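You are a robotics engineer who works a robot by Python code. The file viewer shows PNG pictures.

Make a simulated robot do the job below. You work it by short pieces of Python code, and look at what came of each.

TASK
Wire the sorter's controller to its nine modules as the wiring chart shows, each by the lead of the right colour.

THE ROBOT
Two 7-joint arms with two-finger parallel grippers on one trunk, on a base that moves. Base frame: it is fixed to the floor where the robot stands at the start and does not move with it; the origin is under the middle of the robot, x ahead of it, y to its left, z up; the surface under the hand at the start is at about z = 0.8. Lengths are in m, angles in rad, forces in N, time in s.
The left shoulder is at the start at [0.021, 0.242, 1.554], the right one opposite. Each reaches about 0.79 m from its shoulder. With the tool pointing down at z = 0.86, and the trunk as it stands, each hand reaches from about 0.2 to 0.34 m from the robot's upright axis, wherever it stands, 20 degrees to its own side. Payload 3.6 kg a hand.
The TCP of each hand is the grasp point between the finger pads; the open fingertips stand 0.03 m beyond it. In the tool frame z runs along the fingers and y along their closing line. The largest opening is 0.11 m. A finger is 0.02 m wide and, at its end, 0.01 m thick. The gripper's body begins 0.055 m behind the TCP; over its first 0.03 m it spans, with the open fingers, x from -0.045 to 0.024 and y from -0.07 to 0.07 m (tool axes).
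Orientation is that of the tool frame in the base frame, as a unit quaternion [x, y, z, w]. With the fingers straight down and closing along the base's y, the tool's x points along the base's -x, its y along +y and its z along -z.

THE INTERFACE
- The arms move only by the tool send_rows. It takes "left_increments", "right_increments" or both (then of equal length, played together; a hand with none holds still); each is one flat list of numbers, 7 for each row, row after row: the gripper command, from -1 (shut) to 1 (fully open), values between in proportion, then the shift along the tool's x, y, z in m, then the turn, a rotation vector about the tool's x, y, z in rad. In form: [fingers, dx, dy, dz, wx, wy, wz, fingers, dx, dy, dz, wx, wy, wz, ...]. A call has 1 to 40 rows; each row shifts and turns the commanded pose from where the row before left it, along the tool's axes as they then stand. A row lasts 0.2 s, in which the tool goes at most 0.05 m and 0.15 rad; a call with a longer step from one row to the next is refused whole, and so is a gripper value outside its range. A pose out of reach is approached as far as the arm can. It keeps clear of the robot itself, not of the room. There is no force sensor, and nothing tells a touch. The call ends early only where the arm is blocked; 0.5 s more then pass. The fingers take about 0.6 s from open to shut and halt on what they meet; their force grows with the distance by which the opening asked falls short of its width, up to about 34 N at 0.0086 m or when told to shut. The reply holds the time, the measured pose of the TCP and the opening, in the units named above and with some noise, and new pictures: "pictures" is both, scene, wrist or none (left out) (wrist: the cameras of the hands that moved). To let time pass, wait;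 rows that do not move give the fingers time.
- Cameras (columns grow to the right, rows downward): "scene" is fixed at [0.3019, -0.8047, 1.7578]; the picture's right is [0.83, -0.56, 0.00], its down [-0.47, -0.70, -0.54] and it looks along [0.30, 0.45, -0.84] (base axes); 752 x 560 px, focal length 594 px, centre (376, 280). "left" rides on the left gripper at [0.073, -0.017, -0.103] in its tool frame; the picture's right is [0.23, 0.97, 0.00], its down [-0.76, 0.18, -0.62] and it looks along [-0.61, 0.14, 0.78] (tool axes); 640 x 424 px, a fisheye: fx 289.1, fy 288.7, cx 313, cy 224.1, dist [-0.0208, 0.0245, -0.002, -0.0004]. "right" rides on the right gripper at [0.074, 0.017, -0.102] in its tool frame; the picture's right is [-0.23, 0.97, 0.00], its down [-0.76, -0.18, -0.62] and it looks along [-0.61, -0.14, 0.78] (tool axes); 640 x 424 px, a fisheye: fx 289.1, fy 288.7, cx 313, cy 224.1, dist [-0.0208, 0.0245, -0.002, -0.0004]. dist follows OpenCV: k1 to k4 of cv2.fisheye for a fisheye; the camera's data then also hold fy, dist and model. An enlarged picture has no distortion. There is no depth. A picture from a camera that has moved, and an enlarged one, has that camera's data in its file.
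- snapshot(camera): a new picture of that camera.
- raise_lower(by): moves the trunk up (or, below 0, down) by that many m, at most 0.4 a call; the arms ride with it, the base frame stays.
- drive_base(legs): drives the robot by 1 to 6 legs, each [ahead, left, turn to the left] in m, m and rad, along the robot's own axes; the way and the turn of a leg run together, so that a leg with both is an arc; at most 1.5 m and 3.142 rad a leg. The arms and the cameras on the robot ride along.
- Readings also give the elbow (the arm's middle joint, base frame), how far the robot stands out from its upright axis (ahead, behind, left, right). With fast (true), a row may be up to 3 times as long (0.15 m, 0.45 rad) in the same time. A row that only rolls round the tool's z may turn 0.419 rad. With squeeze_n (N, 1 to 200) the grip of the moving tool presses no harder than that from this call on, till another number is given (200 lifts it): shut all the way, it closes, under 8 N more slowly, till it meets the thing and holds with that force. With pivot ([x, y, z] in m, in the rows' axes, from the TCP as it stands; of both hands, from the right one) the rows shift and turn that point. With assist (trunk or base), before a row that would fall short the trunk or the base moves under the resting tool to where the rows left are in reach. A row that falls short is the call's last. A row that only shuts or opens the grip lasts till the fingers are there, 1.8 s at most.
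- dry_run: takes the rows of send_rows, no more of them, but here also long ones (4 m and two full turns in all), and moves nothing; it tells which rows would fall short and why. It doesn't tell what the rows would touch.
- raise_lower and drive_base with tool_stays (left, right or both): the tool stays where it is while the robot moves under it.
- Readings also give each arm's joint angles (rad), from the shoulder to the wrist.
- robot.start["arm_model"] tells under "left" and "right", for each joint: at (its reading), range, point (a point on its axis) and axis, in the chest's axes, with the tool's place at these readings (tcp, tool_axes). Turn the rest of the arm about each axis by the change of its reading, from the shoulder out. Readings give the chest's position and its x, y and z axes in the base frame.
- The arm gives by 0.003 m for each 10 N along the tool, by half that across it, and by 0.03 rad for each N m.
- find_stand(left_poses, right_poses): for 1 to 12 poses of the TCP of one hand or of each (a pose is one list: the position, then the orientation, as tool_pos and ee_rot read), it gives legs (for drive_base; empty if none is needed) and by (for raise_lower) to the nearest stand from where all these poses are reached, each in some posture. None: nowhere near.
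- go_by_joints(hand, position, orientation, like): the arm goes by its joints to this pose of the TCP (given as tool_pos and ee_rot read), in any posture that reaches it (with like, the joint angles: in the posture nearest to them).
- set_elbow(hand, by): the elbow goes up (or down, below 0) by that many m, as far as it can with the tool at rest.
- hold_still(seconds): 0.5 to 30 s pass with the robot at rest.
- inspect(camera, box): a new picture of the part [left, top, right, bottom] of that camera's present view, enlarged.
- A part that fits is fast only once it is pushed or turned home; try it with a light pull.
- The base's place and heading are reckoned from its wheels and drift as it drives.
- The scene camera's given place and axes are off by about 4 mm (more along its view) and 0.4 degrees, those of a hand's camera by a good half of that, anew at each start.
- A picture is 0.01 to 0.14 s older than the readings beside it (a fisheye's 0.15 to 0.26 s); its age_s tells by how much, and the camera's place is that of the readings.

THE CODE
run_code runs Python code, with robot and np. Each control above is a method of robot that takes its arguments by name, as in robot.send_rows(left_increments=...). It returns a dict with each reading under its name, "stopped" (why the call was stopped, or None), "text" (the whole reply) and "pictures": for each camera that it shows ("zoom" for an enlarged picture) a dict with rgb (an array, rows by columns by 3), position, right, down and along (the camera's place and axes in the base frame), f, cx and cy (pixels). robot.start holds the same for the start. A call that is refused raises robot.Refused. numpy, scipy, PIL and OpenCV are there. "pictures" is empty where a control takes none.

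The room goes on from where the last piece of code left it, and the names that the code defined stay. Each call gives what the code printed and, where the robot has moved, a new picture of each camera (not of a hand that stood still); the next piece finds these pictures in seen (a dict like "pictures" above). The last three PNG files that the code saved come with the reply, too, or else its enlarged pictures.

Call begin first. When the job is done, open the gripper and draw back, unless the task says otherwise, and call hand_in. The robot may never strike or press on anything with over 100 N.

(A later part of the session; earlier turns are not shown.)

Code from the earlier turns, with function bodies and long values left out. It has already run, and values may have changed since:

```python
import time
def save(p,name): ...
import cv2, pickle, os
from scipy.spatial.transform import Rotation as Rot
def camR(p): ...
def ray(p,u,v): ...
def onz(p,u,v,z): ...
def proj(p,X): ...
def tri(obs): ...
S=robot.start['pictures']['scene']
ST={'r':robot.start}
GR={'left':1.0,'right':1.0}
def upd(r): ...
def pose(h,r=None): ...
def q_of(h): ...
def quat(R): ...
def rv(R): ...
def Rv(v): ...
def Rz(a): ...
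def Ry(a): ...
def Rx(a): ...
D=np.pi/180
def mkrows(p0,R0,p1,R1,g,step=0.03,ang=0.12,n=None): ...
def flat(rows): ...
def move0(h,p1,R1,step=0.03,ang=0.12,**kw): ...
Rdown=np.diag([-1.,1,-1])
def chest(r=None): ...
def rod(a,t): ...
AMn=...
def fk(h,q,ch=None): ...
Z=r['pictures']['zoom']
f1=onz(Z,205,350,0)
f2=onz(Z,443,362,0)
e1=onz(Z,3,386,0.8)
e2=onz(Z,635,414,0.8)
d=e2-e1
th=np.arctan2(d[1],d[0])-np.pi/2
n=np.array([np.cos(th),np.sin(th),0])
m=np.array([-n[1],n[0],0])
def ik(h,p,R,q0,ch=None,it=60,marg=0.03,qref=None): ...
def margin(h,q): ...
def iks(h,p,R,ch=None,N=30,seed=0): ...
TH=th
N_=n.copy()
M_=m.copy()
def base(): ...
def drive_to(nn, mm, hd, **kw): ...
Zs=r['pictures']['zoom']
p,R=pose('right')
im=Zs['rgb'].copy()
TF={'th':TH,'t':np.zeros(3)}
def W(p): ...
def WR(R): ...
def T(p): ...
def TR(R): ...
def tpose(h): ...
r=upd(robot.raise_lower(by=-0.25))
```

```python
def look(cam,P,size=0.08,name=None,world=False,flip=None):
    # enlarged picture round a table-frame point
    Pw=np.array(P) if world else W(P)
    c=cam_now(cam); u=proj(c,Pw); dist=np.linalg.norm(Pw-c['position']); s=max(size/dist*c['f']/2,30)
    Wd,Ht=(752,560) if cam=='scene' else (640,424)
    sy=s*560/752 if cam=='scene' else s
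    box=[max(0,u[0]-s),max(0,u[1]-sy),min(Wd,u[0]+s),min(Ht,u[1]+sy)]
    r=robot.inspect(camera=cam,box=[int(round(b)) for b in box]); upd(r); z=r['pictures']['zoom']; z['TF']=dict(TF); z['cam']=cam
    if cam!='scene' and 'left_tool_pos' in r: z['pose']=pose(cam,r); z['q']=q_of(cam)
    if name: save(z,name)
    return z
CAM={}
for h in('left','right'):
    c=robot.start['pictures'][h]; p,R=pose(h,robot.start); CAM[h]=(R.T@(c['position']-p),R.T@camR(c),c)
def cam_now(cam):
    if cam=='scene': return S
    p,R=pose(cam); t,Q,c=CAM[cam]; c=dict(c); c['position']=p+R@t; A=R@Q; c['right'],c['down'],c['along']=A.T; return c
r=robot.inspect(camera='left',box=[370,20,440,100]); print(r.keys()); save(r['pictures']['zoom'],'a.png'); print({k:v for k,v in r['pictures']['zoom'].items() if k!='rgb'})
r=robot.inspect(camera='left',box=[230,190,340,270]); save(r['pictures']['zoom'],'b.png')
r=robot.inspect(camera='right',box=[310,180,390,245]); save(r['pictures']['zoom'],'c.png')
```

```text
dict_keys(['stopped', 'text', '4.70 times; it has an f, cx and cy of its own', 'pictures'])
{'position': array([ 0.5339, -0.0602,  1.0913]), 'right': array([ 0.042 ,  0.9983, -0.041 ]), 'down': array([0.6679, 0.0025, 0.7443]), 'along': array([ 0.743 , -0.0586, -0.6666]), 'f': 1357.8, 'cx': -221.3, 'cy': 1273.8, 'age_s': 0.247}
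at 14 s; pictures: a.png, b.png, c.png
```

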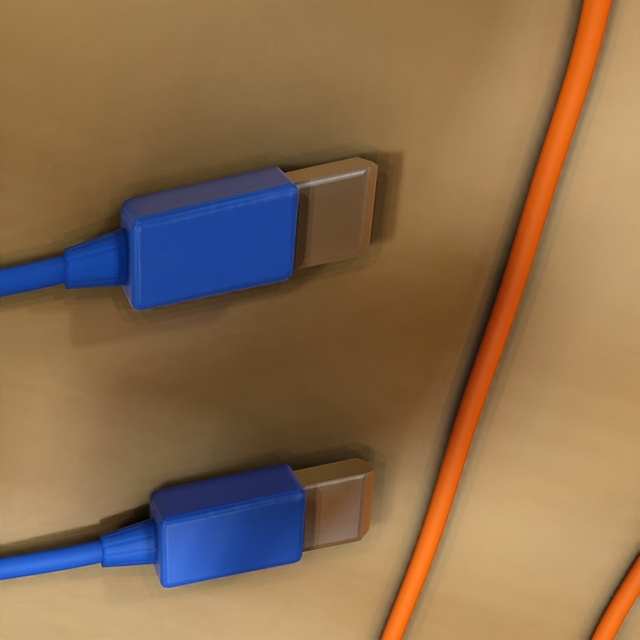

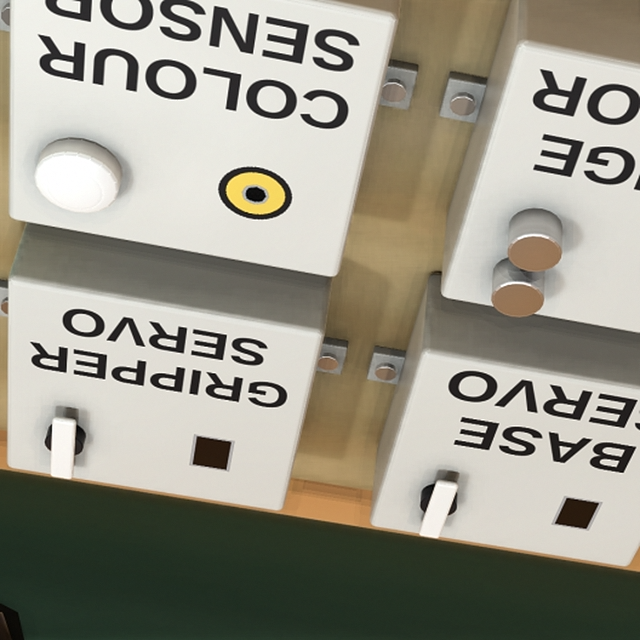

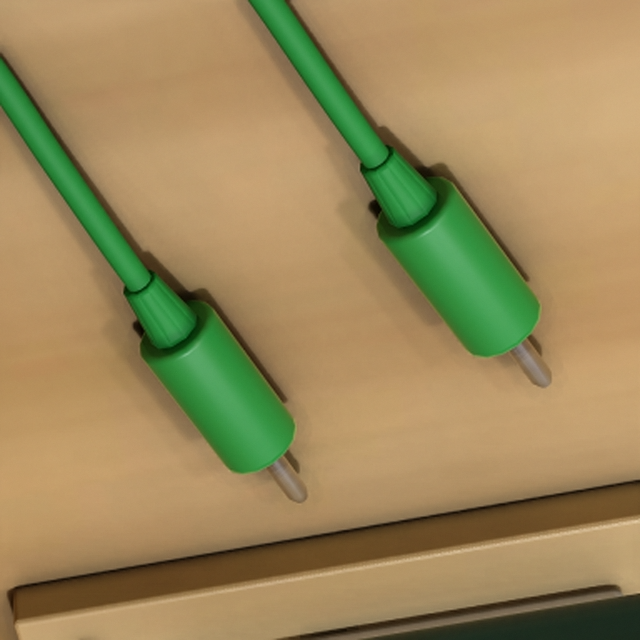

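```python
A=[];B=[];C=[]
for i in range(6):
    r=robot.snapshot(camera='left'); c=r['pictures']['left']; A.append(np.r_[c['position'],c['along']])
print(r.keys()); print(np.array(A))
for i in range(5):
    r=upd(robot.hold_still(seconds=0.5)); B.append(np.r_[r['left_tool_pos'],r['left_ee_rot'],r['left_joint angles']])
print(np.array(B))
r=upd(robot.raise_lower(by=-0.03))
r=move0('right',W([0.56,-0.38,1.05]),WR(Rdown))
r=move0('left',W([0.62,0.10,1.03]),WR(Ry(-10*D)@Rdown))
r=upd(robot.raise_lower(by=-0.10)); print(r['text'])
```

```text
dict_keys(['stopped', 'text', 'taken', 'pictures'])
[[ 0.5339 -0.0602  1.0913  0.743  -0.0586 -0.6666]
 [ 0.5339 -0.0602  1.0913  0.743  -0.0586 -0.6666]
 [ 0.5339 -0.0602  1.0913  0.743  -0.0586 -0.6666]
 [ 0.5339 -0.0602  1.0913  0.743  -0.0586 -0.6666]
 [ 0.5339 -0.0602  1.0913  0.743  -0.0586 -0.6666]
 [ 0.5339 -0.0602  1.0913  0.743  -0.0586 -0.6666]]
[[ 0.6263 -0.0683  1.0003  0.133   0.987  -0.012   0.085   1.44    0.787  -1.684   1.808   1.663  -1.517   1.527 ]
 [ 0.6254 -0.0679  1.0005  0.133   0.987  -0.012   0.085   1.44    0.787  -1.684   1.81    1.662  -1.517   1.527 ]
 [ 0.6254 -0.0678  1.0004  0.133   0.987  -0.012   0.084   1.438   0.789  -1.684   1.81    1.662  -1.517   1.527 ]
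 [ 0.6254 -0.0678  1.0004  0.133   0.987  -0.012   0.084   1.438   0.789  -1.684   1.81    1.662  -1.517   1.527 ]
 [ 0.6254 -0.0678  1.0004  0.133   0.987  -0.012   0.084   1.438   0.787  -1.684   1.81    1.662  -1.517   1.527 ]]
right err mm [ -4.7987  -0.4317 -36.4   ] deg [ 0.0982 -0.1289  0.2129] q [ 0.66   0.714 -0.506  2.035  2.833  2.88   2.611]
left err mm [-1.4102  0.8939  2.3   ] deg [-0.0205  0.1585  0.0327] q [ 1.478  0.829 -1.525  1.909  1.817 -1.742  1.623]
clock: 21.7
left_tool_pos: [0.6218, -0.0666, 0.9316]
left_ee_rot: [0.133, 0.987, -0.012, 0.085]
left_width: 0.1101
left_joint angles: [1.553, 0.878, -1.529, 2.026, 1.815, -1.763, 1.702]
left_elbow: [0.5173, 0.2206, 1.1323]
right_tool_pos: [0.4411, -0.5161, 0.8911]
right_ee_rot: [0.132, 0.991, 0.003, -0.027]
right_width: 0.11
right_joint angles: [0.663, 0.723, -0.506, 2.059, 2.855, 2.857, 2.644]
right_elbow: [0.2064, -0.6288, 0.9699]
trunk travel left (down, up): [-0.286, 0.477]
robot x, y, heading: [0.1146, -0.1501, -0.264]
stands out: [0.506, 0.292, 0.526, 0.515]
chest position: [0.1657, -0.163, 1.1745]
chest axes: [[0.9533, -0.2569, -0.1587], [0.2602, 0.9655, 0.0], [0.1532, -0.0413, 0.9873]]
at 22 s; pictures: scene, right, left
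```

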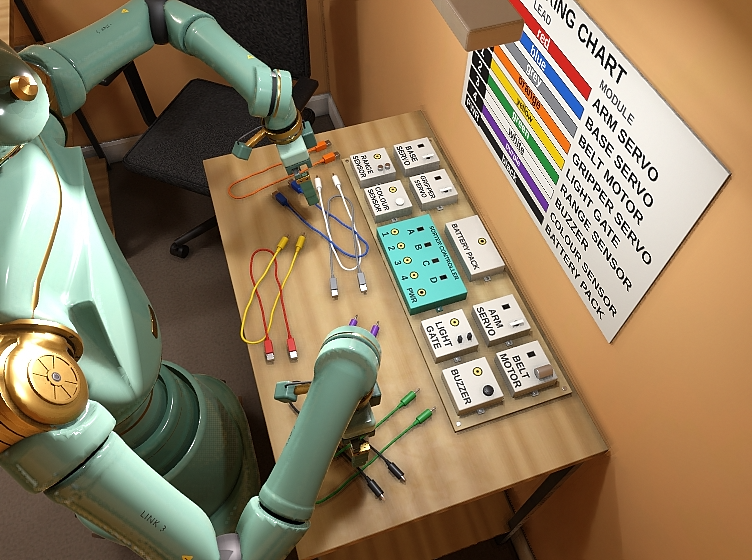

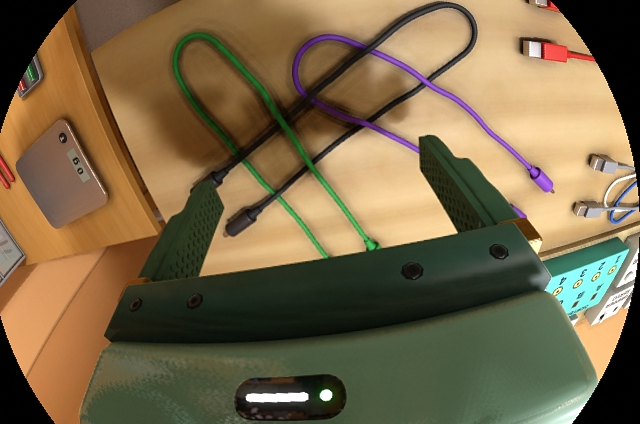

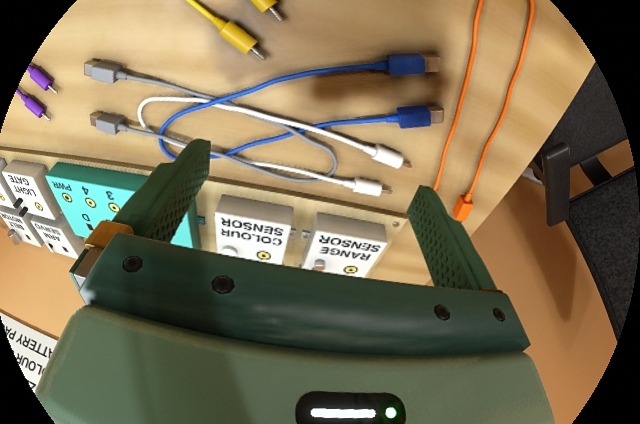

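```python
r=robot.inspect(camera='right',box=[510,20,580,80]); save(r['pictures']['zoom'],'a.png')
r=robot.inspect(camera='right',box=[565,145,635,225]); save(r['pictures']['zoom'],'b.png')
r=robot.inspect(camera='left',box=[370,45,460,135]); save(r['pictures']['zoom'],'c.png'); Zb=r['pictures']['zoom']
```

```text
at 22 s; pictures: a.png, b.png, c.png
```

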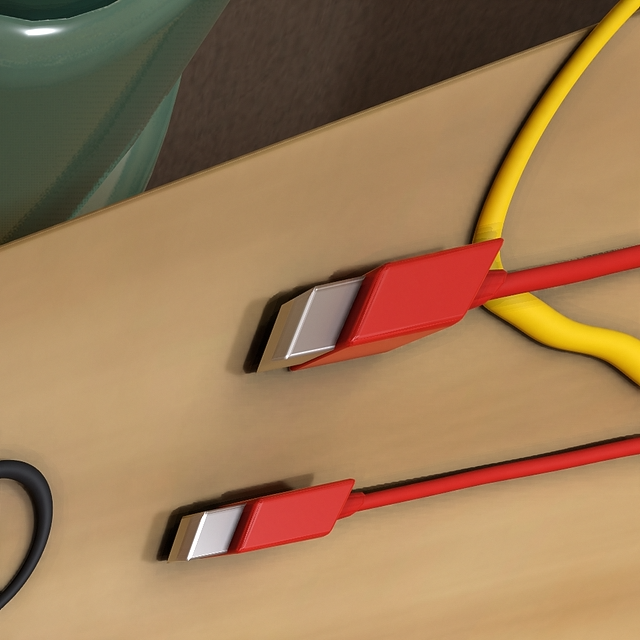

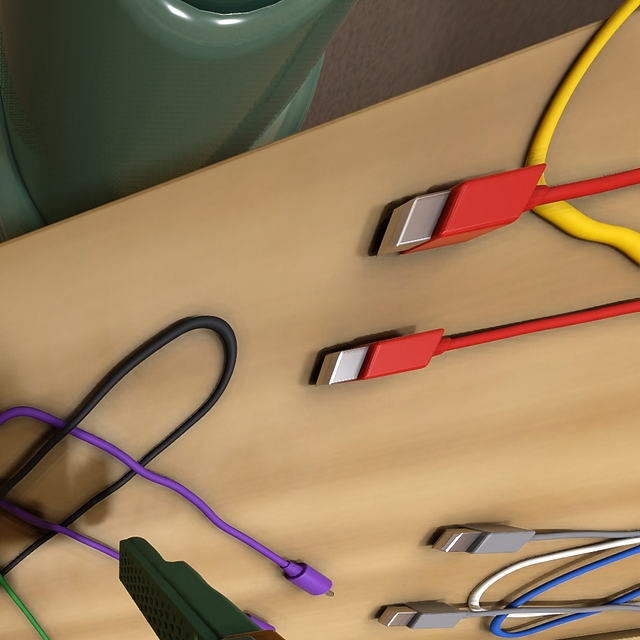

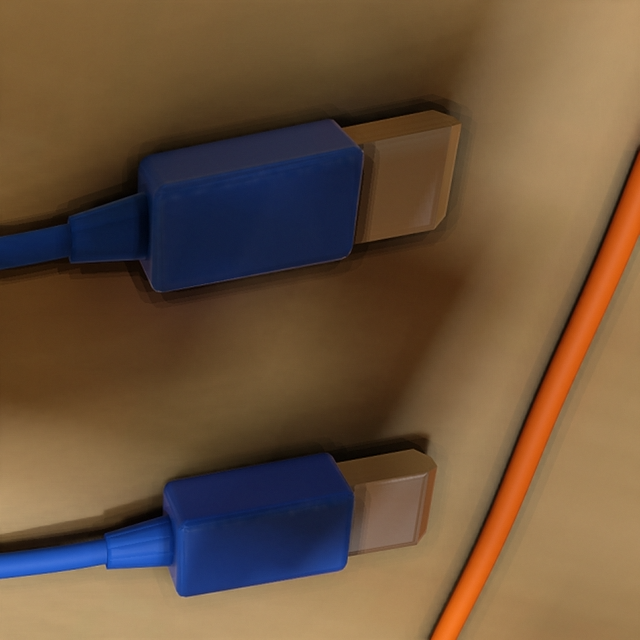

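```python
def check(h,rows):
    t=robot.dry_run(**{h+'_increments':flat(rows[:40])})['text']
    return t.startswith('every row is in reach'),t
def move(h,pT,RT,step=0.03,ang=0.12,force=False,quiet=False,via=None,**kw):
    p0,R0=pose(h); rows=[]
    for (pp,RR) in (via or [])+[(pT,RT)]:
        p1,R1=W(pp),WR(RR); rows+=mkrows(p0,R0,p1,R1,GR[h],step,ang); p0,R0=p1,R1
    for i in range(0,len(rows),40):
        ok,t=check(h,rows[i:i+40])
        if not ok and not force: raise RuntimeError('dry run: '+t)
        r=upd(robot.send_rows(**{h+'_increments':flat(rows[i:i+40])},**kw))
        if r['stopped']: raise RuntimeError(r['stopped'])
    p,R=tpose(h)
    if not quiet: print(h,'err mm',np.round((p-pT)*1000,1),'deg',np.round(rv(R@RT.T)/D,2),'q',q_of(h))
    if np.linalg.norm(p-pT)>0.008 and not force: raise RuntimeError('fell short '+r['text'])
    return r
def tcam(z):
    # camera data in the table frame
    tf=z.get('TF',TF); Q=Rz(-tf['th']); c=dict(z); c['position']=Q@(z['position']-tf['t'])
    for k in('right','down','along'): c[k]=Q@z[k]
    return c
def ortho(c,ctr,z,size,npx=700,ang=0):
    # metric top view (n up, m to the left) of the plane z ; c in the table frame
    g=(np.arange(npx)-(npx-1)/2)*size/npx; a,b=np.meshgrid(-g,-g,indexing='ij')
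    X=np.stack([ctr[0]+a*np.cos(ang)-b*np.sin(ang),ctr[1]+a*np.sin(ang)+b*np.cos(ang),np.full_like(a,z)],-1); u=proj(c,X).astype(np.float32)
    return cv2.remap(c['rgb'],u[...,0]-0.5,u[...,1]-0.5,cv2.INTER_CUBIC)
r=move('left',np.array([0.76,-0.04,0.94]),Ry(-10*D)@Rdown,via=[(np.array([0.64,0.08,0.96]),Ry(-10*D)@Rdown)])
z=look('left',[0.79,-0.09,0.835],0.14,'a.png')
save(ortho(tcam(z),[0.79,-0.09],0.835,0.14),'b.png')
```

```text
left err mm [ 1.5 -0.6 -0.7] deg [ 0.34 -0.26  0.07] q [ 1.595  0.227 -1.485  1.161  1.827 -1.763  1.478]
at 24 s; pictures: scene, left, a.png, b.png
```

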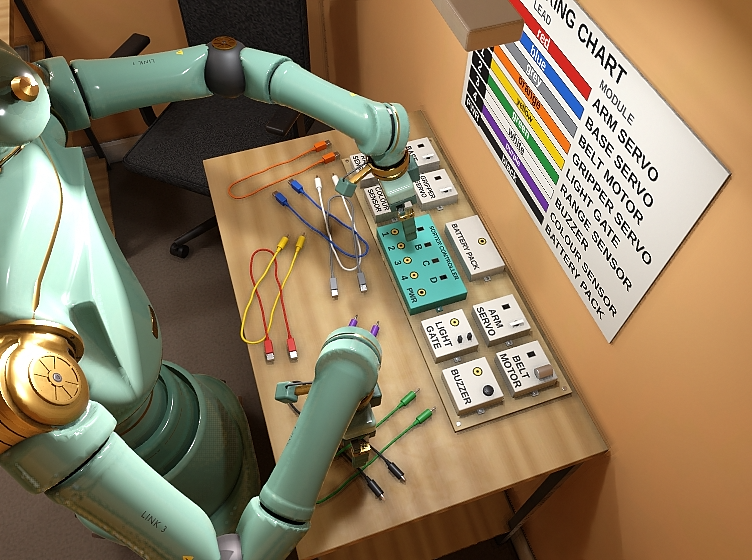

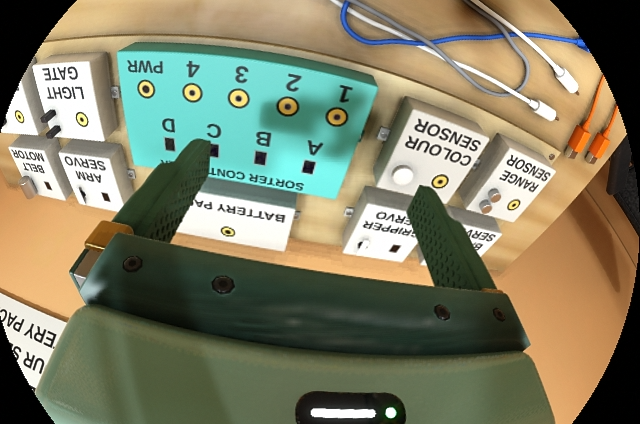

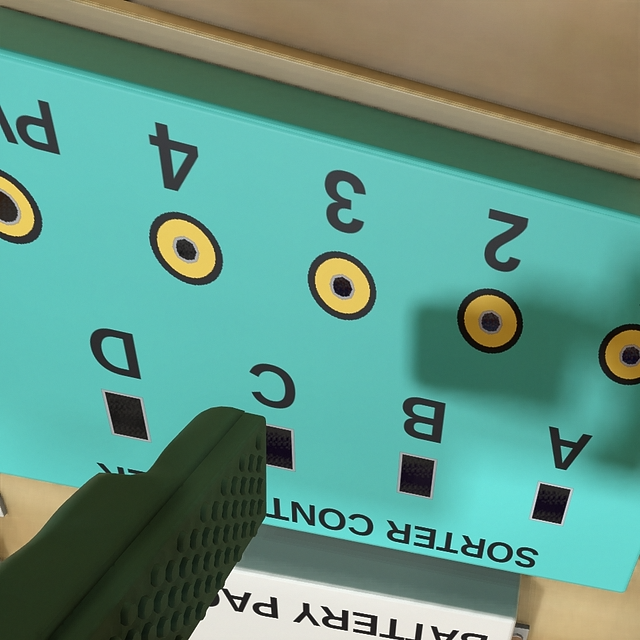

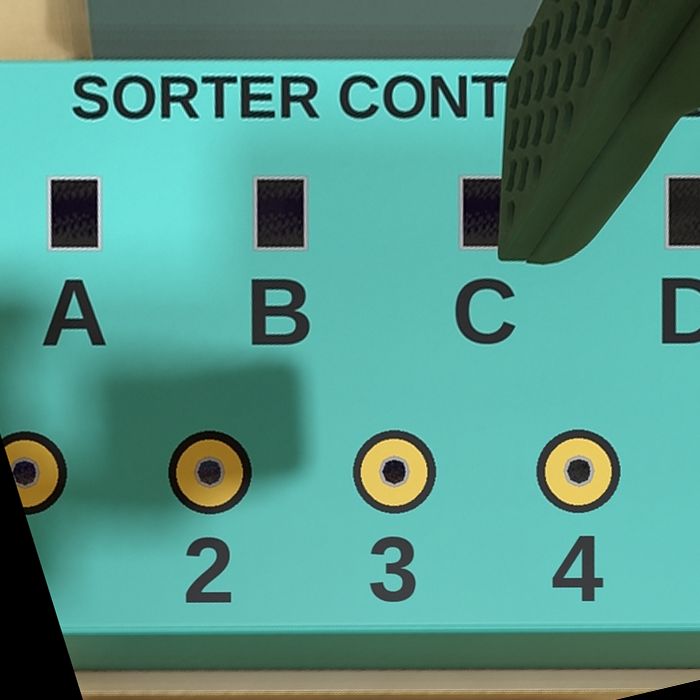

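```python
SOCK={'1':[0.766,-0.025],'2':[0.766,-0.062],'3':[0.766,-0.099],'4':[0.766,-0.136],'PWR':[0.766,-0.173],
'A':[0.8175,-0.035],'B':[0.8175,-0.076],'C':[0.8175,-0.117],'D':[0.8175,-0.158]}
for k,(u,v) in dict(batt=(482,241),belt=(531,354),base=(421,142),buz=(477,371),arm=(505,306),grip=(436,173),light=(454,322),rng=(377,157),col=(391,186)).items():
    SOCK[k]=(T(onz(S,u,v,0.835))[:2]+np.array([0.001,0.007])).tolist()
SOCK={k:np.r_[v,0.835] for k,v in SOCK.items()}
RECT=['A','B','C','D','belt','base','arm','grip']
print(SOCK)
def tmpl(kind,res):
    n=int(0.022/res)|1; g=(np.arange(n)-(n-1)/2)*res; a,b=np.meshgrid(g,g,indexing='ij'); sm=lambda x:1/(1+np.exp(-np.clip(x/(0.7*res),-30,30)))
    if kind=='ring':
        r=np.hypot(a,b); t=sm(r-0.003)*sm(0.0068-r)+0.8*sm(r-0.0082); w=(r>0.0035)&(r<0.0098)
    else:
        t=1-sm(0.0067-abs(a))*sm(0.0046-abs(b)); w=(abs(a)<0.0095)&(abs(b)<0.0075)
    return t.astype(np.float32),w.astype(np.float32)
def find_sock(c,k,P=None,win=0.012,res=0.0001):
    P=SOCK[k] if P is None else P
    t,w=tmpl('rect' if k in RECT else 'ring',res); npx=int((0.022+2*win)/res)|1
    im=ortho(c,P,P[2],npx*res,npx); g=im[...,1].astype(np.float32)
    s=cv2.matchTemplate(g,t,cv2.TM_CCOEFF_NORMED,mask=w); s[~np.isfinite(s)]=0; s[s>1.01]=0
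    i,j=np.unravel_index(s.argmax(),s.shape); sc=s[i,j]
    if not(0<i<s.shape[0]-1 and 0<j<s.shape[1]-1): return None,0,im
    di=0.5*(s[i-1,j]-s[i+1,j])/(s[i-1,j]-2*s[i,j]+s[i+1,j]); dj=0.5*(s[i,j-1]-s[i,j+1])/(s[i,j-1]-2*s[i,j]+s[i,j+1])
    c0=(s.shape[0]-1)/2
    return P+np.array([-(i+di-c0)*res,-(j+dj-c0)*res,0]),float(sc),im
OBS=[]
def visible(cam,P):
    c=tcam(cam_now(cam)); u=proj(c,P)
    if cam=='scene': return True
    p,R=tpose(cam); d=P-c['position']; d/=np.linalg.norm(d); dt=R.T@d
    return 40<u[0]<600 and 20<u[1]<400 and np.arctan2(-dt[0],dt[2])<48*D and d@c['along']>np.cos(50*D) and np.linalg.norm(P-c['position'])<0.42 and d[2]<-0.33
def survey(cam,keys=None,tag=None,thr=0.9,store=True):
    out={}; vid=len({o['vid'] for o in OBS})
    for k in keys or SOCK:
        if not visible(cam,SOCK[k]): continue
        z=look(cam,SOCK[k],0.06 if cam!='scene' else 0.1); c=tcam(z); X,sc,im=find_sock(c,k)
        if sc>thr:
            out[k]=X
            if store: OBS.append(dict(k=k,cam=cam,vid=vid,o=c['position'],R=camR(c),d=camR(c).T@((X-c['position'])/np.linalg.norm(X-c['position'])),sc=sc,tag=tag,q=q_of(cam) if cam!='scene' else None))
        print(k,round(sc,2),None if X is None else np.round((X-SOCK[k])[:2]*1000,1),end='; ')
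    print(); return out
t0=time.time(); o=survey('left'); print(time.time()-t0)
t0=time.time(); o=survey('scene'); print(time.time()-t0)
```

```text
{'1': array([ 0.766, -0.025,  0.835]), '2': array([ 0.766, -0.062,  0.835]), '3': array([ 0.766, -0.099,  0.835]), '4': array([ 0.766, -0.136,  0.835]), 'PWR': array([ 0.766, -0.173,  0.835]), 'A': array([ 0.8175, -0.035 ,  0.835 ]), 'B': array([ 0.8175, -0.076 ,  0.835 ]), 'C': array([ 0.8175, -0.117 ,  0.835 ]), 'D': array([ 0.8175, -0.158 ,  0.835 ]), 'batt': array([ 0.9173, -0.1013,  0.835 ]), 'belt': array([ 0.8987, -0.349 ,  0.835 ]), 'base': array([0.9007, 0.1873, 0.835 ]), 'buz': array([ 0.7981, -0.3488,  0.835 ]), 'arm': array([ 0.8972, -0.2481,  0.835 ]), 'grip': array([0.8981, 0.0921, 0.835 ]), 'light': array([ 0.7974, -0.2495,  0.835 ]), 'rng': array([0.7954, 0.1749, 0.835 ]), 'col': array([0.7967, 0.0877, 0.835 ])}
1 0.91 [-0.7 -0. ]; 2 0.84 [-0.5  0. ]; 3 0.94 [-0.5  0.1]; 4 0.94 [-0.3  0.3]; PWR 0.92 [-0.1 -3.6]; A 0.99 [-0.2  0.1]; B 0.99 [-0.1 -0.1]; C 0.73 [-0.  -0.2]; D 0.99 [ 0.2 -0.4]; batt 0.9 [ 7.  -1.3]; base 0 None; arm 0.98 [ 6.9 -8.3]; grip 0.98 [ 5.3 -7.3]; rng 0.91 [ 3.3 11.6]; col 0.92 [ 2.3 -4.4]; 
26.175019025802612
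1 0.79 [-2.5 -9. ]; 2 0.73 [-2.3 -7.6]; 3 0.82 [-2.2 -6.4]; 4 0.84 [-2.1 -5.1]; PWR 0.83 [-2.  -7.9]; A 0.92 [-4.  -8.5]; B 0.98 [-3.9 -7.2]; C 0.98 [-3.8 -5.9]; D 0.98 [-3.6 -4.7]; batt 0.78 [-1.  -7.9]; belt 0.98 [-1.1 -7.7]; base 0.44 [7.1 7.3]; buz 0.82 [-0.6 -8.3]; arm 0.98 [-0. -9.]; grip 0.52 [10.6  3.8]; light 0.81 [-0.3 -8. ]; rng 0.16 [-6.9 -8.5]; col 0.19 [-10.6   2.9]; 
20.37758994102478
at 24 s; pictures: 084_zoom.png, 085_zoom.png, 086_zoom.png
```

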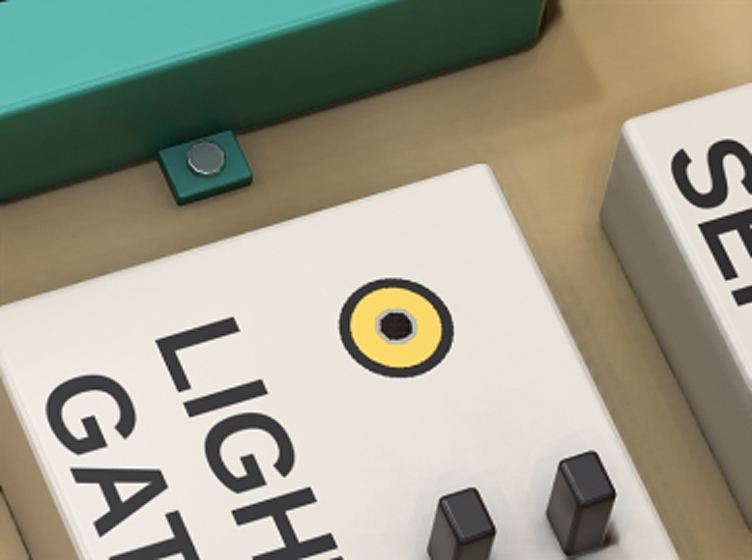

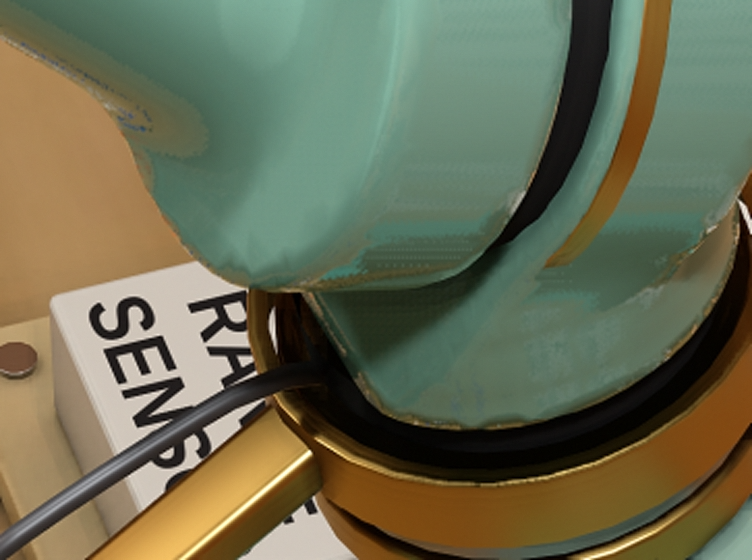

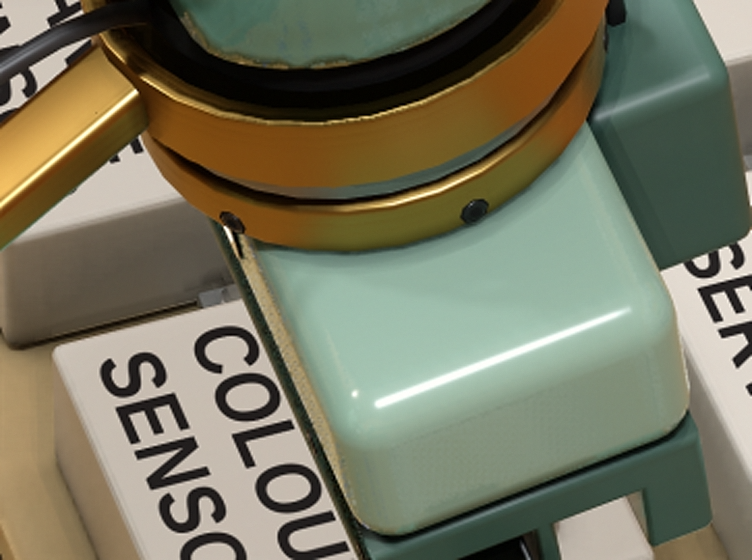

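```python
OBS.clear()
for k,d in dict(PWR=(0,-3.6),batt=(5,-1.3),arm=(5,-8),grip=(4,-7),rng=(3,9),col=(2,-4.4),belt=(4,-8),buz=(3,-8),light=(3,-8),base=(3,-3)).items(): SOCK[k][:2]+=np.array(d)/1000
def survey(cam,keys=None,tag=None,store=True,win=0.012):
    out={}; vid=max([o['vid'] for o in OBS]+[-1])+1
    for k in keys or SOCK:
        if not visible(cam,SOCK[k]): continue
        z=look(cam,SOCK[k],0.06 if cam!='scene' else 0.1); c=tcam(z); X,sc,im=find_sock(c,k,win=win)
        if sc>(0.95 if k in RECT else 0.8):
            out[k]=X
            if store: OBS.append(dict(k=k,cam=cam,vid=vid,o=c['position'],R=camR(c),d=camR(c).T@((X-c['position'])/np.linalg.norm(X-c['position'])),sc=sc,tag=tag,q=q_of(cam) if cam!='scene' else None))
        print(k,round(sc,2),None if X is None else np.round((X-SOCK[k])[:2]*1000,1),end='; ')
    print(); return out
def Rtool(yaw,tilt): return Rz(yaw*D)@Ry(-tilt*D)@Rdown   # tool leans to point along yaw, camera underneath
survey('left')
for p,y,t in(([0.78,0.12,0.95],0,10),([0.78,0.10,0.97],-50,15),([0.76,0.0,0.96],-70,25)):
    try: move('left',np.array(p),Rtool(y,t)); survey('left')
    except RuntimeError as e: print(e)
save(np.zeros((4,4,3),np.uint8),'a.png')
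```

```text
1 0.91 [-0.7 -0. ]; 2 0.84 [-0.5  0. ]; 3 0.94 [-0.5  0.1]; 4 0.94 [-0.3  0.3]; PWR 0.92 [-0.1 -0. ]; A 0.99 [-0.2  0.1]; B 0.99 [-0.1 -0.1]; C 0.73 [-0.  -0.2]; D 0.99 [ 0.2 -0.4]; batt 0.9 [ 2. -0.]; base 0 None; arm 0.98 [ 1.9 -0.2]; grip 0.98 [ 1.3 -0.3]; rng 0.92 [0.3 2.6]; col 0.91 [ 0.3 -0. ]; 
left err mm [ 0.8  0.5 -0.7] deg [-0.12 -0.09 -0.2 ] q [ 1.571  0.559 -1.396  1.216  1.855 -1.763  1.185]
1 0.93 [-3. -2.]; A 0.99 [-3.2 -2.2]; B 0.99 [-3.1 -1.8]; batt 0.88 [-2.8 -1.1]; base 0.98 [-4.9 -0.8]; grip 0.99 [-3.2 -4.2]; rng 0.87 [-2.7 -1.4]; col 0.9 [-2.6 -3.2]; 
left err mm [-0.9 -0.4 -0.4] deg [-0.2  -0.08 -0.08] q [ 1.504  0.572 -1.216  1.223  1.93  -1.759  0.267]
1 0.56 [-1.  -1.2]; 2 0.23 [ 2.4 -8.1]; 3 0 None; 4 0.29 [11.8 -0.1]; PWR 0.18 [1.4 6.7]; A 0.99 [-1.1 -1.7]; B 0.99 [-0.9 -1.6]; C 0.98 [-0.5 -1.6]; D 0.53 [-0.3 -1.7]; batt 0.9 [ 0.3 -1.5]; base 0.98 [-3.4 -0.5]; grip 0.99 [-1.2 -3.7]; rng 0.9 [-1.  -0.9]; col 0.9 [-0.6 -2.2]; 
left err mm [ 0.2 -0.8 -0.5] deg [0.13 0.11 0.19] q [ 1.408  0.464 -1.14   1.299  1.906 -1.634  0.003]
1 0.93 [-2.  -3.9]; 2 0.95 [-2.1 -4. ]; 3 0.95 [-2.1 -4.3]; 4 0.94 [-2.1 -4.7]; PWR 0.9 [-2.1 -6. ]; A 0.98 [-2.1 -5.1]; B 0.99 [-2.1 -5.4]; C 0.98 [-1.9 -6.2]; D 0.98 [-1.7 -7.2]; batt 0.88 [-0.1 -7.2]; grip 0.99 [-2.2 -7.6]; light 0.9 [-2.3 -7.2];
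at 29 s; pictures: scene, left
```

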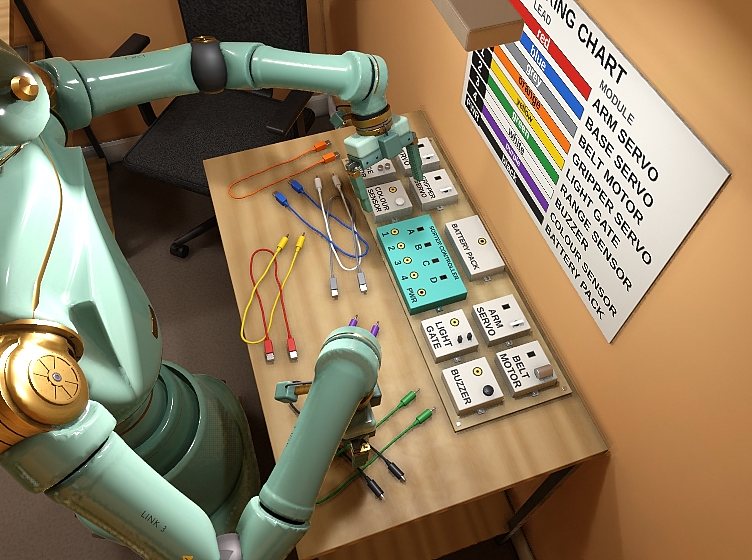

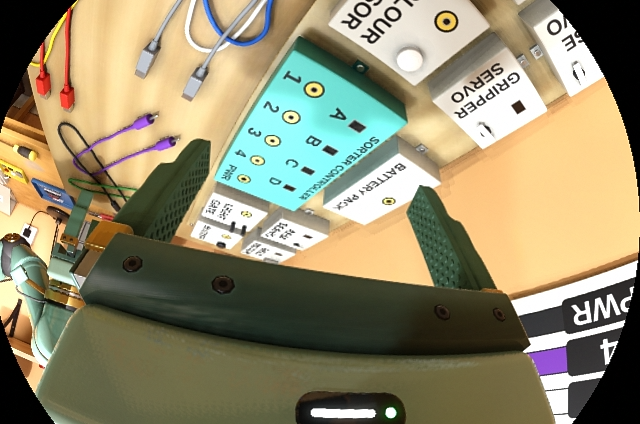

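```python
for p,y,t in(([0.75,-0.16,0.93],-30,35),([0.72,-0.06,0.92],10,35),([0.72,0.04,0.93],50,20),([0.72,0.06,0.96],95,0)):
    try: move('left',np.array(p),Rtool(y,t)); survey('left')
    except RuntimeError as e: print(e)
save(np.zeros((4,4,3),np.uint8),'a.png')
```

```text
left err mm [-0.2  0.3  0.8] deg [-0.04 -0.05  0.11] q [ 1.37   0.154 -1.325  1.396  1.208 -1.417  1.107]
2 0.94 [-3.5  2.2]; 3 0.94 [-2.2  2.2]; 4 0.93 [-0.9  2.2]; PWR 0.91 [0.5 1.5]; A 0.98 [-3.5  3.9]; B 0.96 [-2.2  3.6]; C 0.98 [-0.5  3.3]; D 0.97 [1.1 2.8]; batt 0.75 [2.  6.5]; belt 0.95 [11.8 -1.5]; buz 0.89 [ 6.4 -2.5]; arm 0.95 [8.1 3.4]; light 0.9 [3.3 3. ]; 
left err mm [0.4 0.4 0.4] deg [-0.25  0.22 -0.09] q [ 1.314  0.29  -1.346  1.651  1.218 -1.96   2.054]
1 0.91 [-7.   4.7]; 2 0.91 [-6.   5.2]; 3 0.88 [-5.   5.8]; 4 0.9 [-4.   6.3]; PWR 0.89 [-2.8  6.6]; A 0.99 [-7.1  6.4]; B 0.99 [-6.1  6.7]; C 0.99 [-5.   7.1]; D 0.99 [-3.8  7.6]; batt 0.83 [-7.1 10. ]; arm 0 None; grip 0.98 [-11.    5.7]; rng 0.91 [-11.7   5.6]; col 0.83 [-9.3  4.2]; 
left err mm [0.5 0.1 0.4] deg [ 0.34 -0.35 -0.33] q [ 1.405  0.396 -1.293  1.506  1.731 -2.264  2.667]
1 0.95 [-1.4  0.3]; A 0.98 [-0.7  1.2]; base 0.98 [-6.9  5.7]; grip 0.49 [-3.  2.]; rng 0.92 [-4.9  3.5]; col 0.92 [-2.8  1.1]; 
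left err mm [-0.2 -0.7 -0.6] deg [-0.31  0.36  0.16] q [ 1.838  0.499 -1.81   1.372  2.22  -1.688  3.018]
base 0.99 [-6.8 -3.6]; grip 0.99 [-5.1 -6.9]; rng 0.91 [-3.9 -3.6]; col 0.9 [-3.9 -5.5];
at 37 s; pictures: scene, left
```

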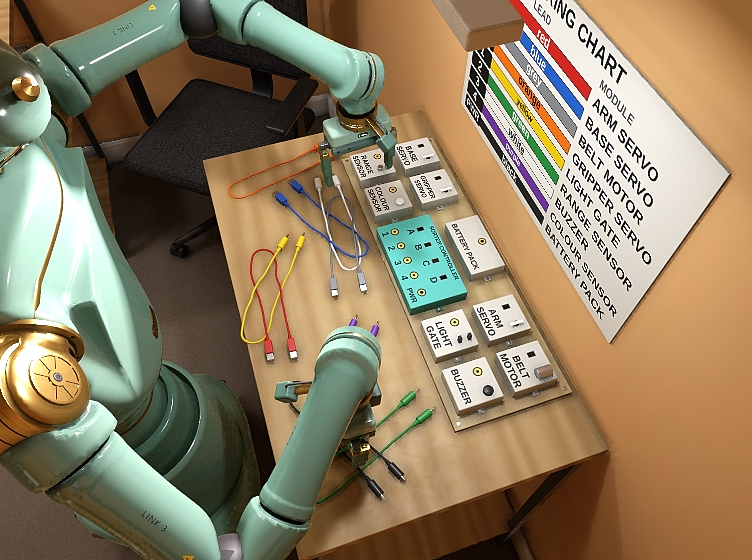

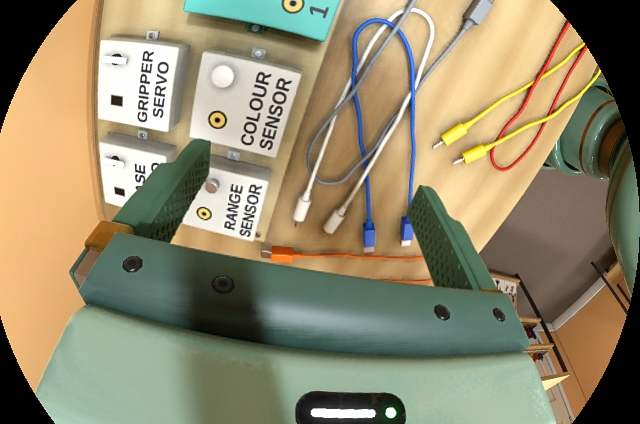

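```python
move('left',np.array([0.62,0.20,0.98]),Rtool(-10,20))
r=upd(robot.set_elbow(hand='right',by=0.15)); print(r['right_joint angles'],r['right_elbow'],tpose('right')[0])
try:
    move('right',np.array([0.66,-0.36,0.95]),Rtool(0,15))
    for p,y,t in(([0.78,-0.31,0.95],0,10),([0.76,-0.17,0.94],0,10),([0.78,-0.31,0.97],50,15)):
        move('right',np.array(p),Rtool(y,t)); survey('right')
except RuntimeError as e: print(e)
save(np.zeros((4,4,3),np.uint8),'a.png')
```

```text
left err mm [-1.2 -1.5  0.9] deg [ 0.36 -0.27  0.12] q [ 1.689  1.244 -1.559  2.14   1.752 -1.543  1.204]
[0.667, 0.724, -0.508, 2.061, 2.857, 2.861, 2.644] [0.2082, -0.6298, 0.9684] [ 0.5615 -0.3791  0.8893]
right err mm [ 0.6 -4.3 -0.6] deg [-0.09  0.26 -0.04] q [ 0.826  0.527 -0.421  1.939  2.644  2.763  2.55 ]
right err mm [-0.2  0.6  0.4] deg [ 0.22 -0.16 -0.06] q [ 1.117  0.122 -0.342  1.227  2.492  2.519  2.445]
PWR 0.88 [-4.3  5. ]; C 0.99 [-5.5  4.2]; D 0.99 [-5.3  5. ]; batt 0.84 [-6.5  4.2]; belt 0.99 [-5.6  7.4]; buz 0.85 [-5.6  7. ]; arm 0.99 [-5.5  7.6]; light 0.86 [-5.3  8.4]; 
right err mm [ 2.2  2.  -0.8] deg [-0.07  0.26 -0.08] q [ 1.11  -0.195 -0.365  1.124  2.311  2.463  2.628]
1 0.88 [-5.   1.4]; 2 0.88 [-4.8  2.1]; 3 0.88 [-4.8  2.9]; 4 0.82 [-4.6  3.7]; PWR 0.9 [-4.5  4. ]; A 0.99 [-5.9  1.7]; B 0.57 [-7.9 -5.5]; C 0.99 [-5.7  3. ]; D 0.99 [-5.5  3.6]; batt 0.83 [-7.3  2.7]; belt 0.36 [ 6.6 -8.4]; buz 0.87 [-6.   5.7]; arm 0.99 [-6.2  6. ]; grip 0.99 [-7.5 -2.6]; light 0.86 [-5.6  7.2]; 
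right err mm [-4.1  0.7  0.4] deg [ 0.14 -0.26  0.38] q [ 1.112  0.143 -0.229  1.264  2.62   2.55   1.536]
1 0.31 [ 2.8 -4.9]; 2 0.31 [ 0.2 -1.8]; 3 0.28 [-1.7  8.4]; 4 0 None; PWR 0.32 [-4.6  2.1]; A 0.63 [-6.1 -1.8]; B 0.99 [-5.9 -0.7]; C 0.99 [-5.8  0.6]; D 0.99 [-5.6  1.7]; batt 0.79 [-7.8 -0.5]; belt 0.99 [-6.7  5. ]; buz 0.85 [-6.1  4.8]; arm 0.99 [-6.6  4.6]; light 0.84 [-5.6  5.8];
at 47 s; pictures: scene, right, left
```

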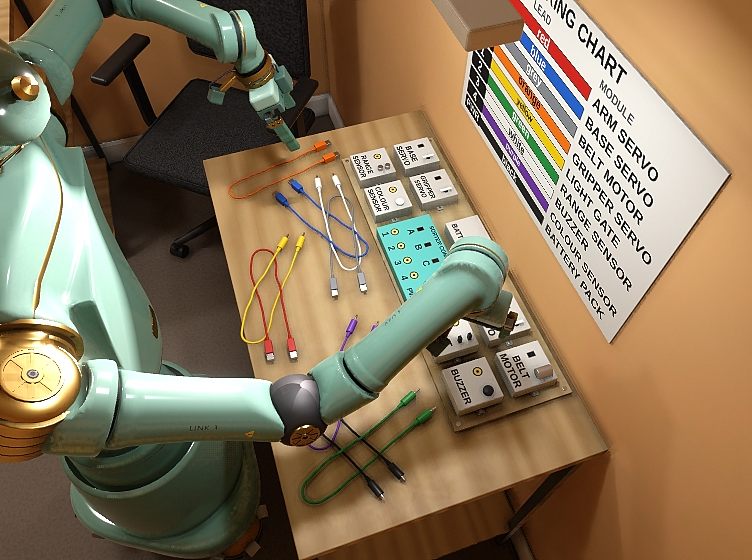

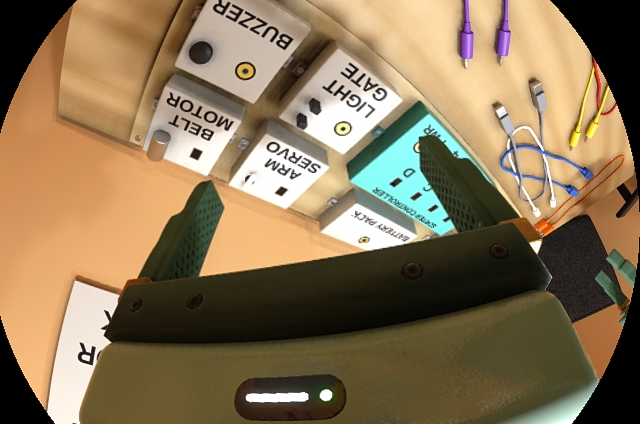

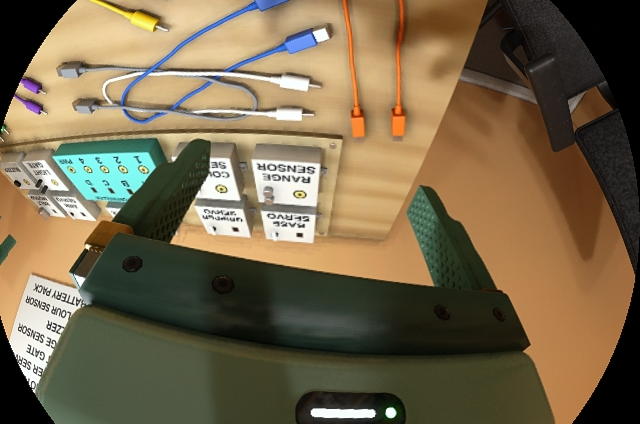

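```python
for p,y,t in(([0.76,-0.20,0.96],75,25),([0.75,-0.05,0.93],30,35),([0.72,-0.14,0.92],-10,35),([0.72,-0.26,0.93],-25,20)):
    try: move('right',np.array(p),Rtool(y,t)); survey('right',win=0.016)
    except RuntimeError as e: print(e)
from scipy.optimize import least_squares
KEYS=list(SOCK)
def BA(obs,sig_p=0.0006,sig_r=0.001,verbose=True):
    vids=sorted({o['vid'] for o in obs}); cams=['left','right','scene']; nk=len(KEYS)
    x0=np.r_[np.array([SOCK[k] for k in KEYS]).ravel(),np.zeros(18),np.zeros(6*len(vids))]
    ki=np.array([KEYS.index(o['k']) for o in obs]); ci=np.array([cams.index(o['cam']) for o in obs]); vi=np.array([vids.index(o['vid']) for o in obs])
    O=np.array([o['o'] for o in obs]); RR=np.array([o['R'] for o in obs]); d=np.array([o['d'] for o in obs]); hand=(ci<2)[:,None]
    def res(x,parts=False):
        X=x[:3*nk].reshape(-1,3); C=x[3*nk:3*nk+18].reshape(3,6); V=x[3*nk+18:].reshape(-1,6)
        dd=Rot.from_rotvec(C[ci,3:]+V[vi,3:]*hand).apply(d); dw=np.einsum('nij,nj->ni',RR,dd); oo=O+np.einsum('nij,nj->ni',RR,C[ci,:3]+V[vi,:3]*hand)
        e=np.cross(X[ki]-oo,dw)
        if parts: return X,C,V,e
        return np.r_[e.ravel()/0.00012,(V/np.r_[[sig_p]*3,[sig_r]*3]).ravel(),(C/np.array([[.0025]*3+[.004]*3]*2+[[.005]*3+[.007]*3])).ravel()]
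    s=least_squares(res,x0,loss='soft_l1',f_scale=2,x_scale=0.001)
    X,C,V,e=res(s.x,True)
    if verbose:
        for k,P in zip(KEYS,X): print(k,P)
        print('cams',C*1000); print('views',np.round(V*1000,1)); print('rms mm',np.sqrt((e**2).sum(1).mean())*1000,np.sort(np.linalg.norm(e,axis=1))[-5:]*1000)
    return dict(zip(KEYS,X)),dict(zip(cams,C)),V
X,C,V=BA(OBS)
save(np.zeros((4,4,3),np.uint8),'a.png')
```

```text
right err mm [ 1.8 -1.8 -2. ] deg [-0.1   0.25 -0.29] q [ 1.059 -0.117 -0.087  1.236  2.58   2.494  1.199]
1 0.87 [-6.8 -0. ]; 2 0.86 [-6.4  0.9]; 3 0.85 [-6.1  1.8]; 4 0.85 [-5.7  2.7]; PWR 0.82 [-5.3  3.3]; A 0.99 [-8.1  1.1]; B 0.99 [-7.8  1.7]; C 0.99 [-7.4  2.6]; D 0.97 [-7.1  3.5]; batt 0.79 [-9.7  2.8]; arm 0.98 [-8.   7.4]; light 0.8 [-6.2  7.7]; 
dry run: right hand would fall short: row 6 (row 6: the arm would meet the robot's body; short by 0.022 m and 0.122 rad; another posture of the arm reaches the last pose; with assist the robot looks for a place from which the rows are in reach)
right err mm [0.7 1.7 2.5] deg [-0.25 -0.46 -0.26] q [ 0.707 -0.293 -0.471  1.585  2.03   2.11   3.004]
1 0.8 [-3.1  1.8]; 2 0.8 [-3.7  3.2]; 3 0.81 [-4.3  4.4]; 4 0.85 [-4.7  5.8]; PWR 0.83 [-5.4  6.6]; A 0.99 [-4.2  1.4]; B 0.99 [-4.8  2.6]; C 0.99 [-5.4  3.6]; D 0.99 [-5.9  4.7]; batt 0.82 [-6.6  1.2]; buz 0.87 [-10.1   8.9]; arm 0.98 [-7.8  5.5]; grip 0.99 [-3.7 -5.4]; light 0.85 [-8.   9.8]; 
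right err mm [ 1.7 -0.2 -0.4] deg [0.52 0.21 0.46] q [ 0.822 -0.122 -0.25   1.613  1.826  2.688  2.621]
4 0.87 [-3.3  2.6]; PWR 0.82 [-3.5  2.8]; C 0.98 [-4.7  1.5]; D 0.98 [-5.   2.2]; batt 0.66 [-9.  -0.3]; belt 0.97 [-11.1   7.2]; buz 0.75 [-7.4  6. ]; arm 0.97 [-9.4  5.1]; light 0.79 [-5.9  6.3]; 
1 [ 0.7634 -0.0268  0.8377]
2 [ 0.7636 -0.0629  0.8378]
3 [ 0.7637 -0.099   0.8379]
4 [ 0.7638 -0.1351  0.8382]
PWR [ 0.7639 -0.1752  0.8384]
A [ 0.8134 -0.0367  0.8385]
B [ 0.8135 -0.0768  0.8386]
C [ 0.8136 -0.1169  0.8388]
D [ 0.8137 -0.1569  0.839 ]
batt [ 0.9165 -0.1026  0.8388]
belt [ 0.8972 -0.3517  0.8401]
base [0.8966 0.1792 0.8372]
buz [ 0.797  -0.352   0.8398]
arm [ 0.8967 -0.2517  0.84  ]
grip [0.8963 0.0787 0.838 ]
light [ 0.7969 -0.2522  0.8391]
rng [0.7963 0.1791 0.8365]
col [0.7963 0.0785 0.8372]
cams [[-0.2721  0.6666  2.5796  4.9066 -9.629  -1.4821]
 [-1.6694  3.4893 -0.0221 -1.9153  1.004  -3.5961]
 [ 0.     -0.      0.      0.      0.      0.    ]]
views [[  0.7  -0.5  -0.7   2.4   3.4  -1.5]
 [  0.1   0.    0.3  -0.8   0.   -1.3]
 [ -0.6   0.2   0.1  -2.    1.   -1.4]
 [ -0.1   0.2  -1.1   1.6  15.4  -1.4]
 [  2.3   0.3  -0.1   3.2 -13.8   8.3]
 [ -1.4   1.    0.2  -3.1 -20.5   1.4]
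 [  0.5  -1.9   0.1  -1.1 -11.1   7.7]
 [ -1.   -0.1   2.    0.6   1.   -0.6]
 [ -0.2   0.2   0.6   0.5  -1.2   2.1]
 [  0.1   0.    0.6  -1.3  -1.7   1.4]
 [  0.4  -0.1  -0.3  -0.4   0.4   0.5]
 [  0.1  -0.3  -2.1   1.4  -8.8   0.2]
 [ -4.2   2.3   1.6   3.9  17.3  -5.4]
 [  0.7  -0.8  -0.9 -11.    7.1  -2.7]]
rms mm 0.09466734230610127 [0.1863 0.2179 0.2435 0.2684 0.3076]
at 53 s; pictures: scene, right
```

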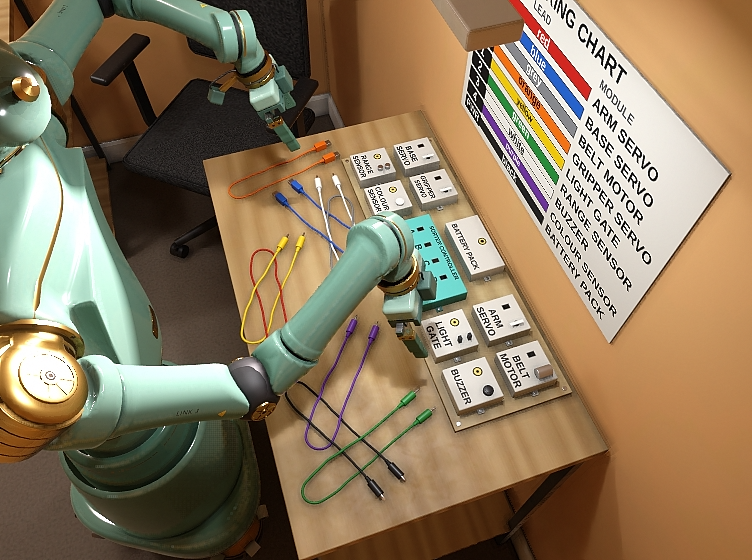

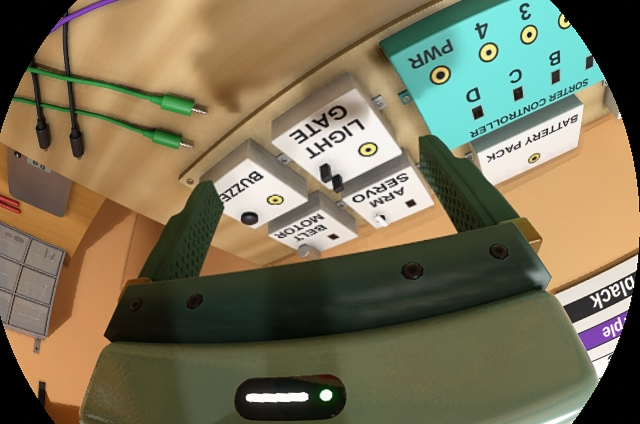

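```python
SOCK={k:X[k].copy() for k in KEYS}
ks=['PWR','D','light','arm']
print(survey('right',ks,store=False) and ST['r']['clock'])
upd(robot.hold_still(seconds=1)); survey('right',ks,store=False)
upd(robot.hold_still(seconds=1)); survey('right',ks,store=False)
move('right',np.array([0.72,-0.26,0.93]),Rtool(20,20))
survey('right',ks,store=False); print(q_of('right'))
upd(robot.hold_still(seconds=1)); survey('right',ks,store=False); print(q_of('right'))
move('right',np.array([0.72,-0.26,0.93]),Rtool(-25,20))
survey('right',ks,store=False)
upd(robot.hold_still(seconds=1)); survey('right',ks,store=False); print(q_of('right'))
save(np.zeros((4,4,3),np.uint8),'a.png')
```

```text
PWR 0.7 [-4.1  0.9]; D 0.96 [-5.7  0. ]; light 0.59 [-6.3  2.2]; arm 0.95 [-11.6   2.2]; 
53.1
PWR 0.73 [-2.3  4.6]; D 0.97 [-3.2  4.2]; light 0.69 [-3.3  5.9]; arm 0.97 [-5.8  5.9]; 
PWR 0.73 [-2.3  4.6]; D 0.97 [-3.2  4.1]; light 0.69 [-3.4  5.8]; arm 0.97 [-5.9  5.9]; 
right err mm [-0.3  1.1  1.1] deg [-0.45  0.15  0.21] q [ 0.799 -0.03  -0.202  1.682  2.25   2.58   2.028]
PWR 0.75 [-7.8  1.6]; D 0.97 [-9.2  2.1]; light 0.7 [-7.1  3.3]; arm 0.97 [-9.7  5.3]; 
[ 0.799 -0.03  -0.202  1.682  2.25   2.58   2.028]
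PWR 0.74 [-5.6  0.5]; D 0.97 [-6.6 -0.2]; light 0.68 [-6.8  1.6]; arm 0.97 [-9.5  1.4]; 
[ 0.799 -0.031 -0.201  1.681  2.248  2.576  2.032]
right err mm [ 0.8 -1.1  1. ] deg [ 0.07  0.44 -0.26] q [ 0.82  -0.134 -0.241  1.613  1.785  2.705  2.601]
PWR 0.75 [-3.2  4.6]; D 0.97 [-3.9  4.2]; light 0.73 [-4.1  5.6]; arm 0.97 [-6.3  5.6]; 
PWR 0.72 [-2.8  4.8]; D 0.97 [-3.7  4.3]; light 0.7 [-3.8  6.1]; arm 0.97 [-6.5  6. ]; 
[ 0.82  -0.134 -0.241  1.613  1.785  2.705  2.602]
at 61 s; pictures: scene
```

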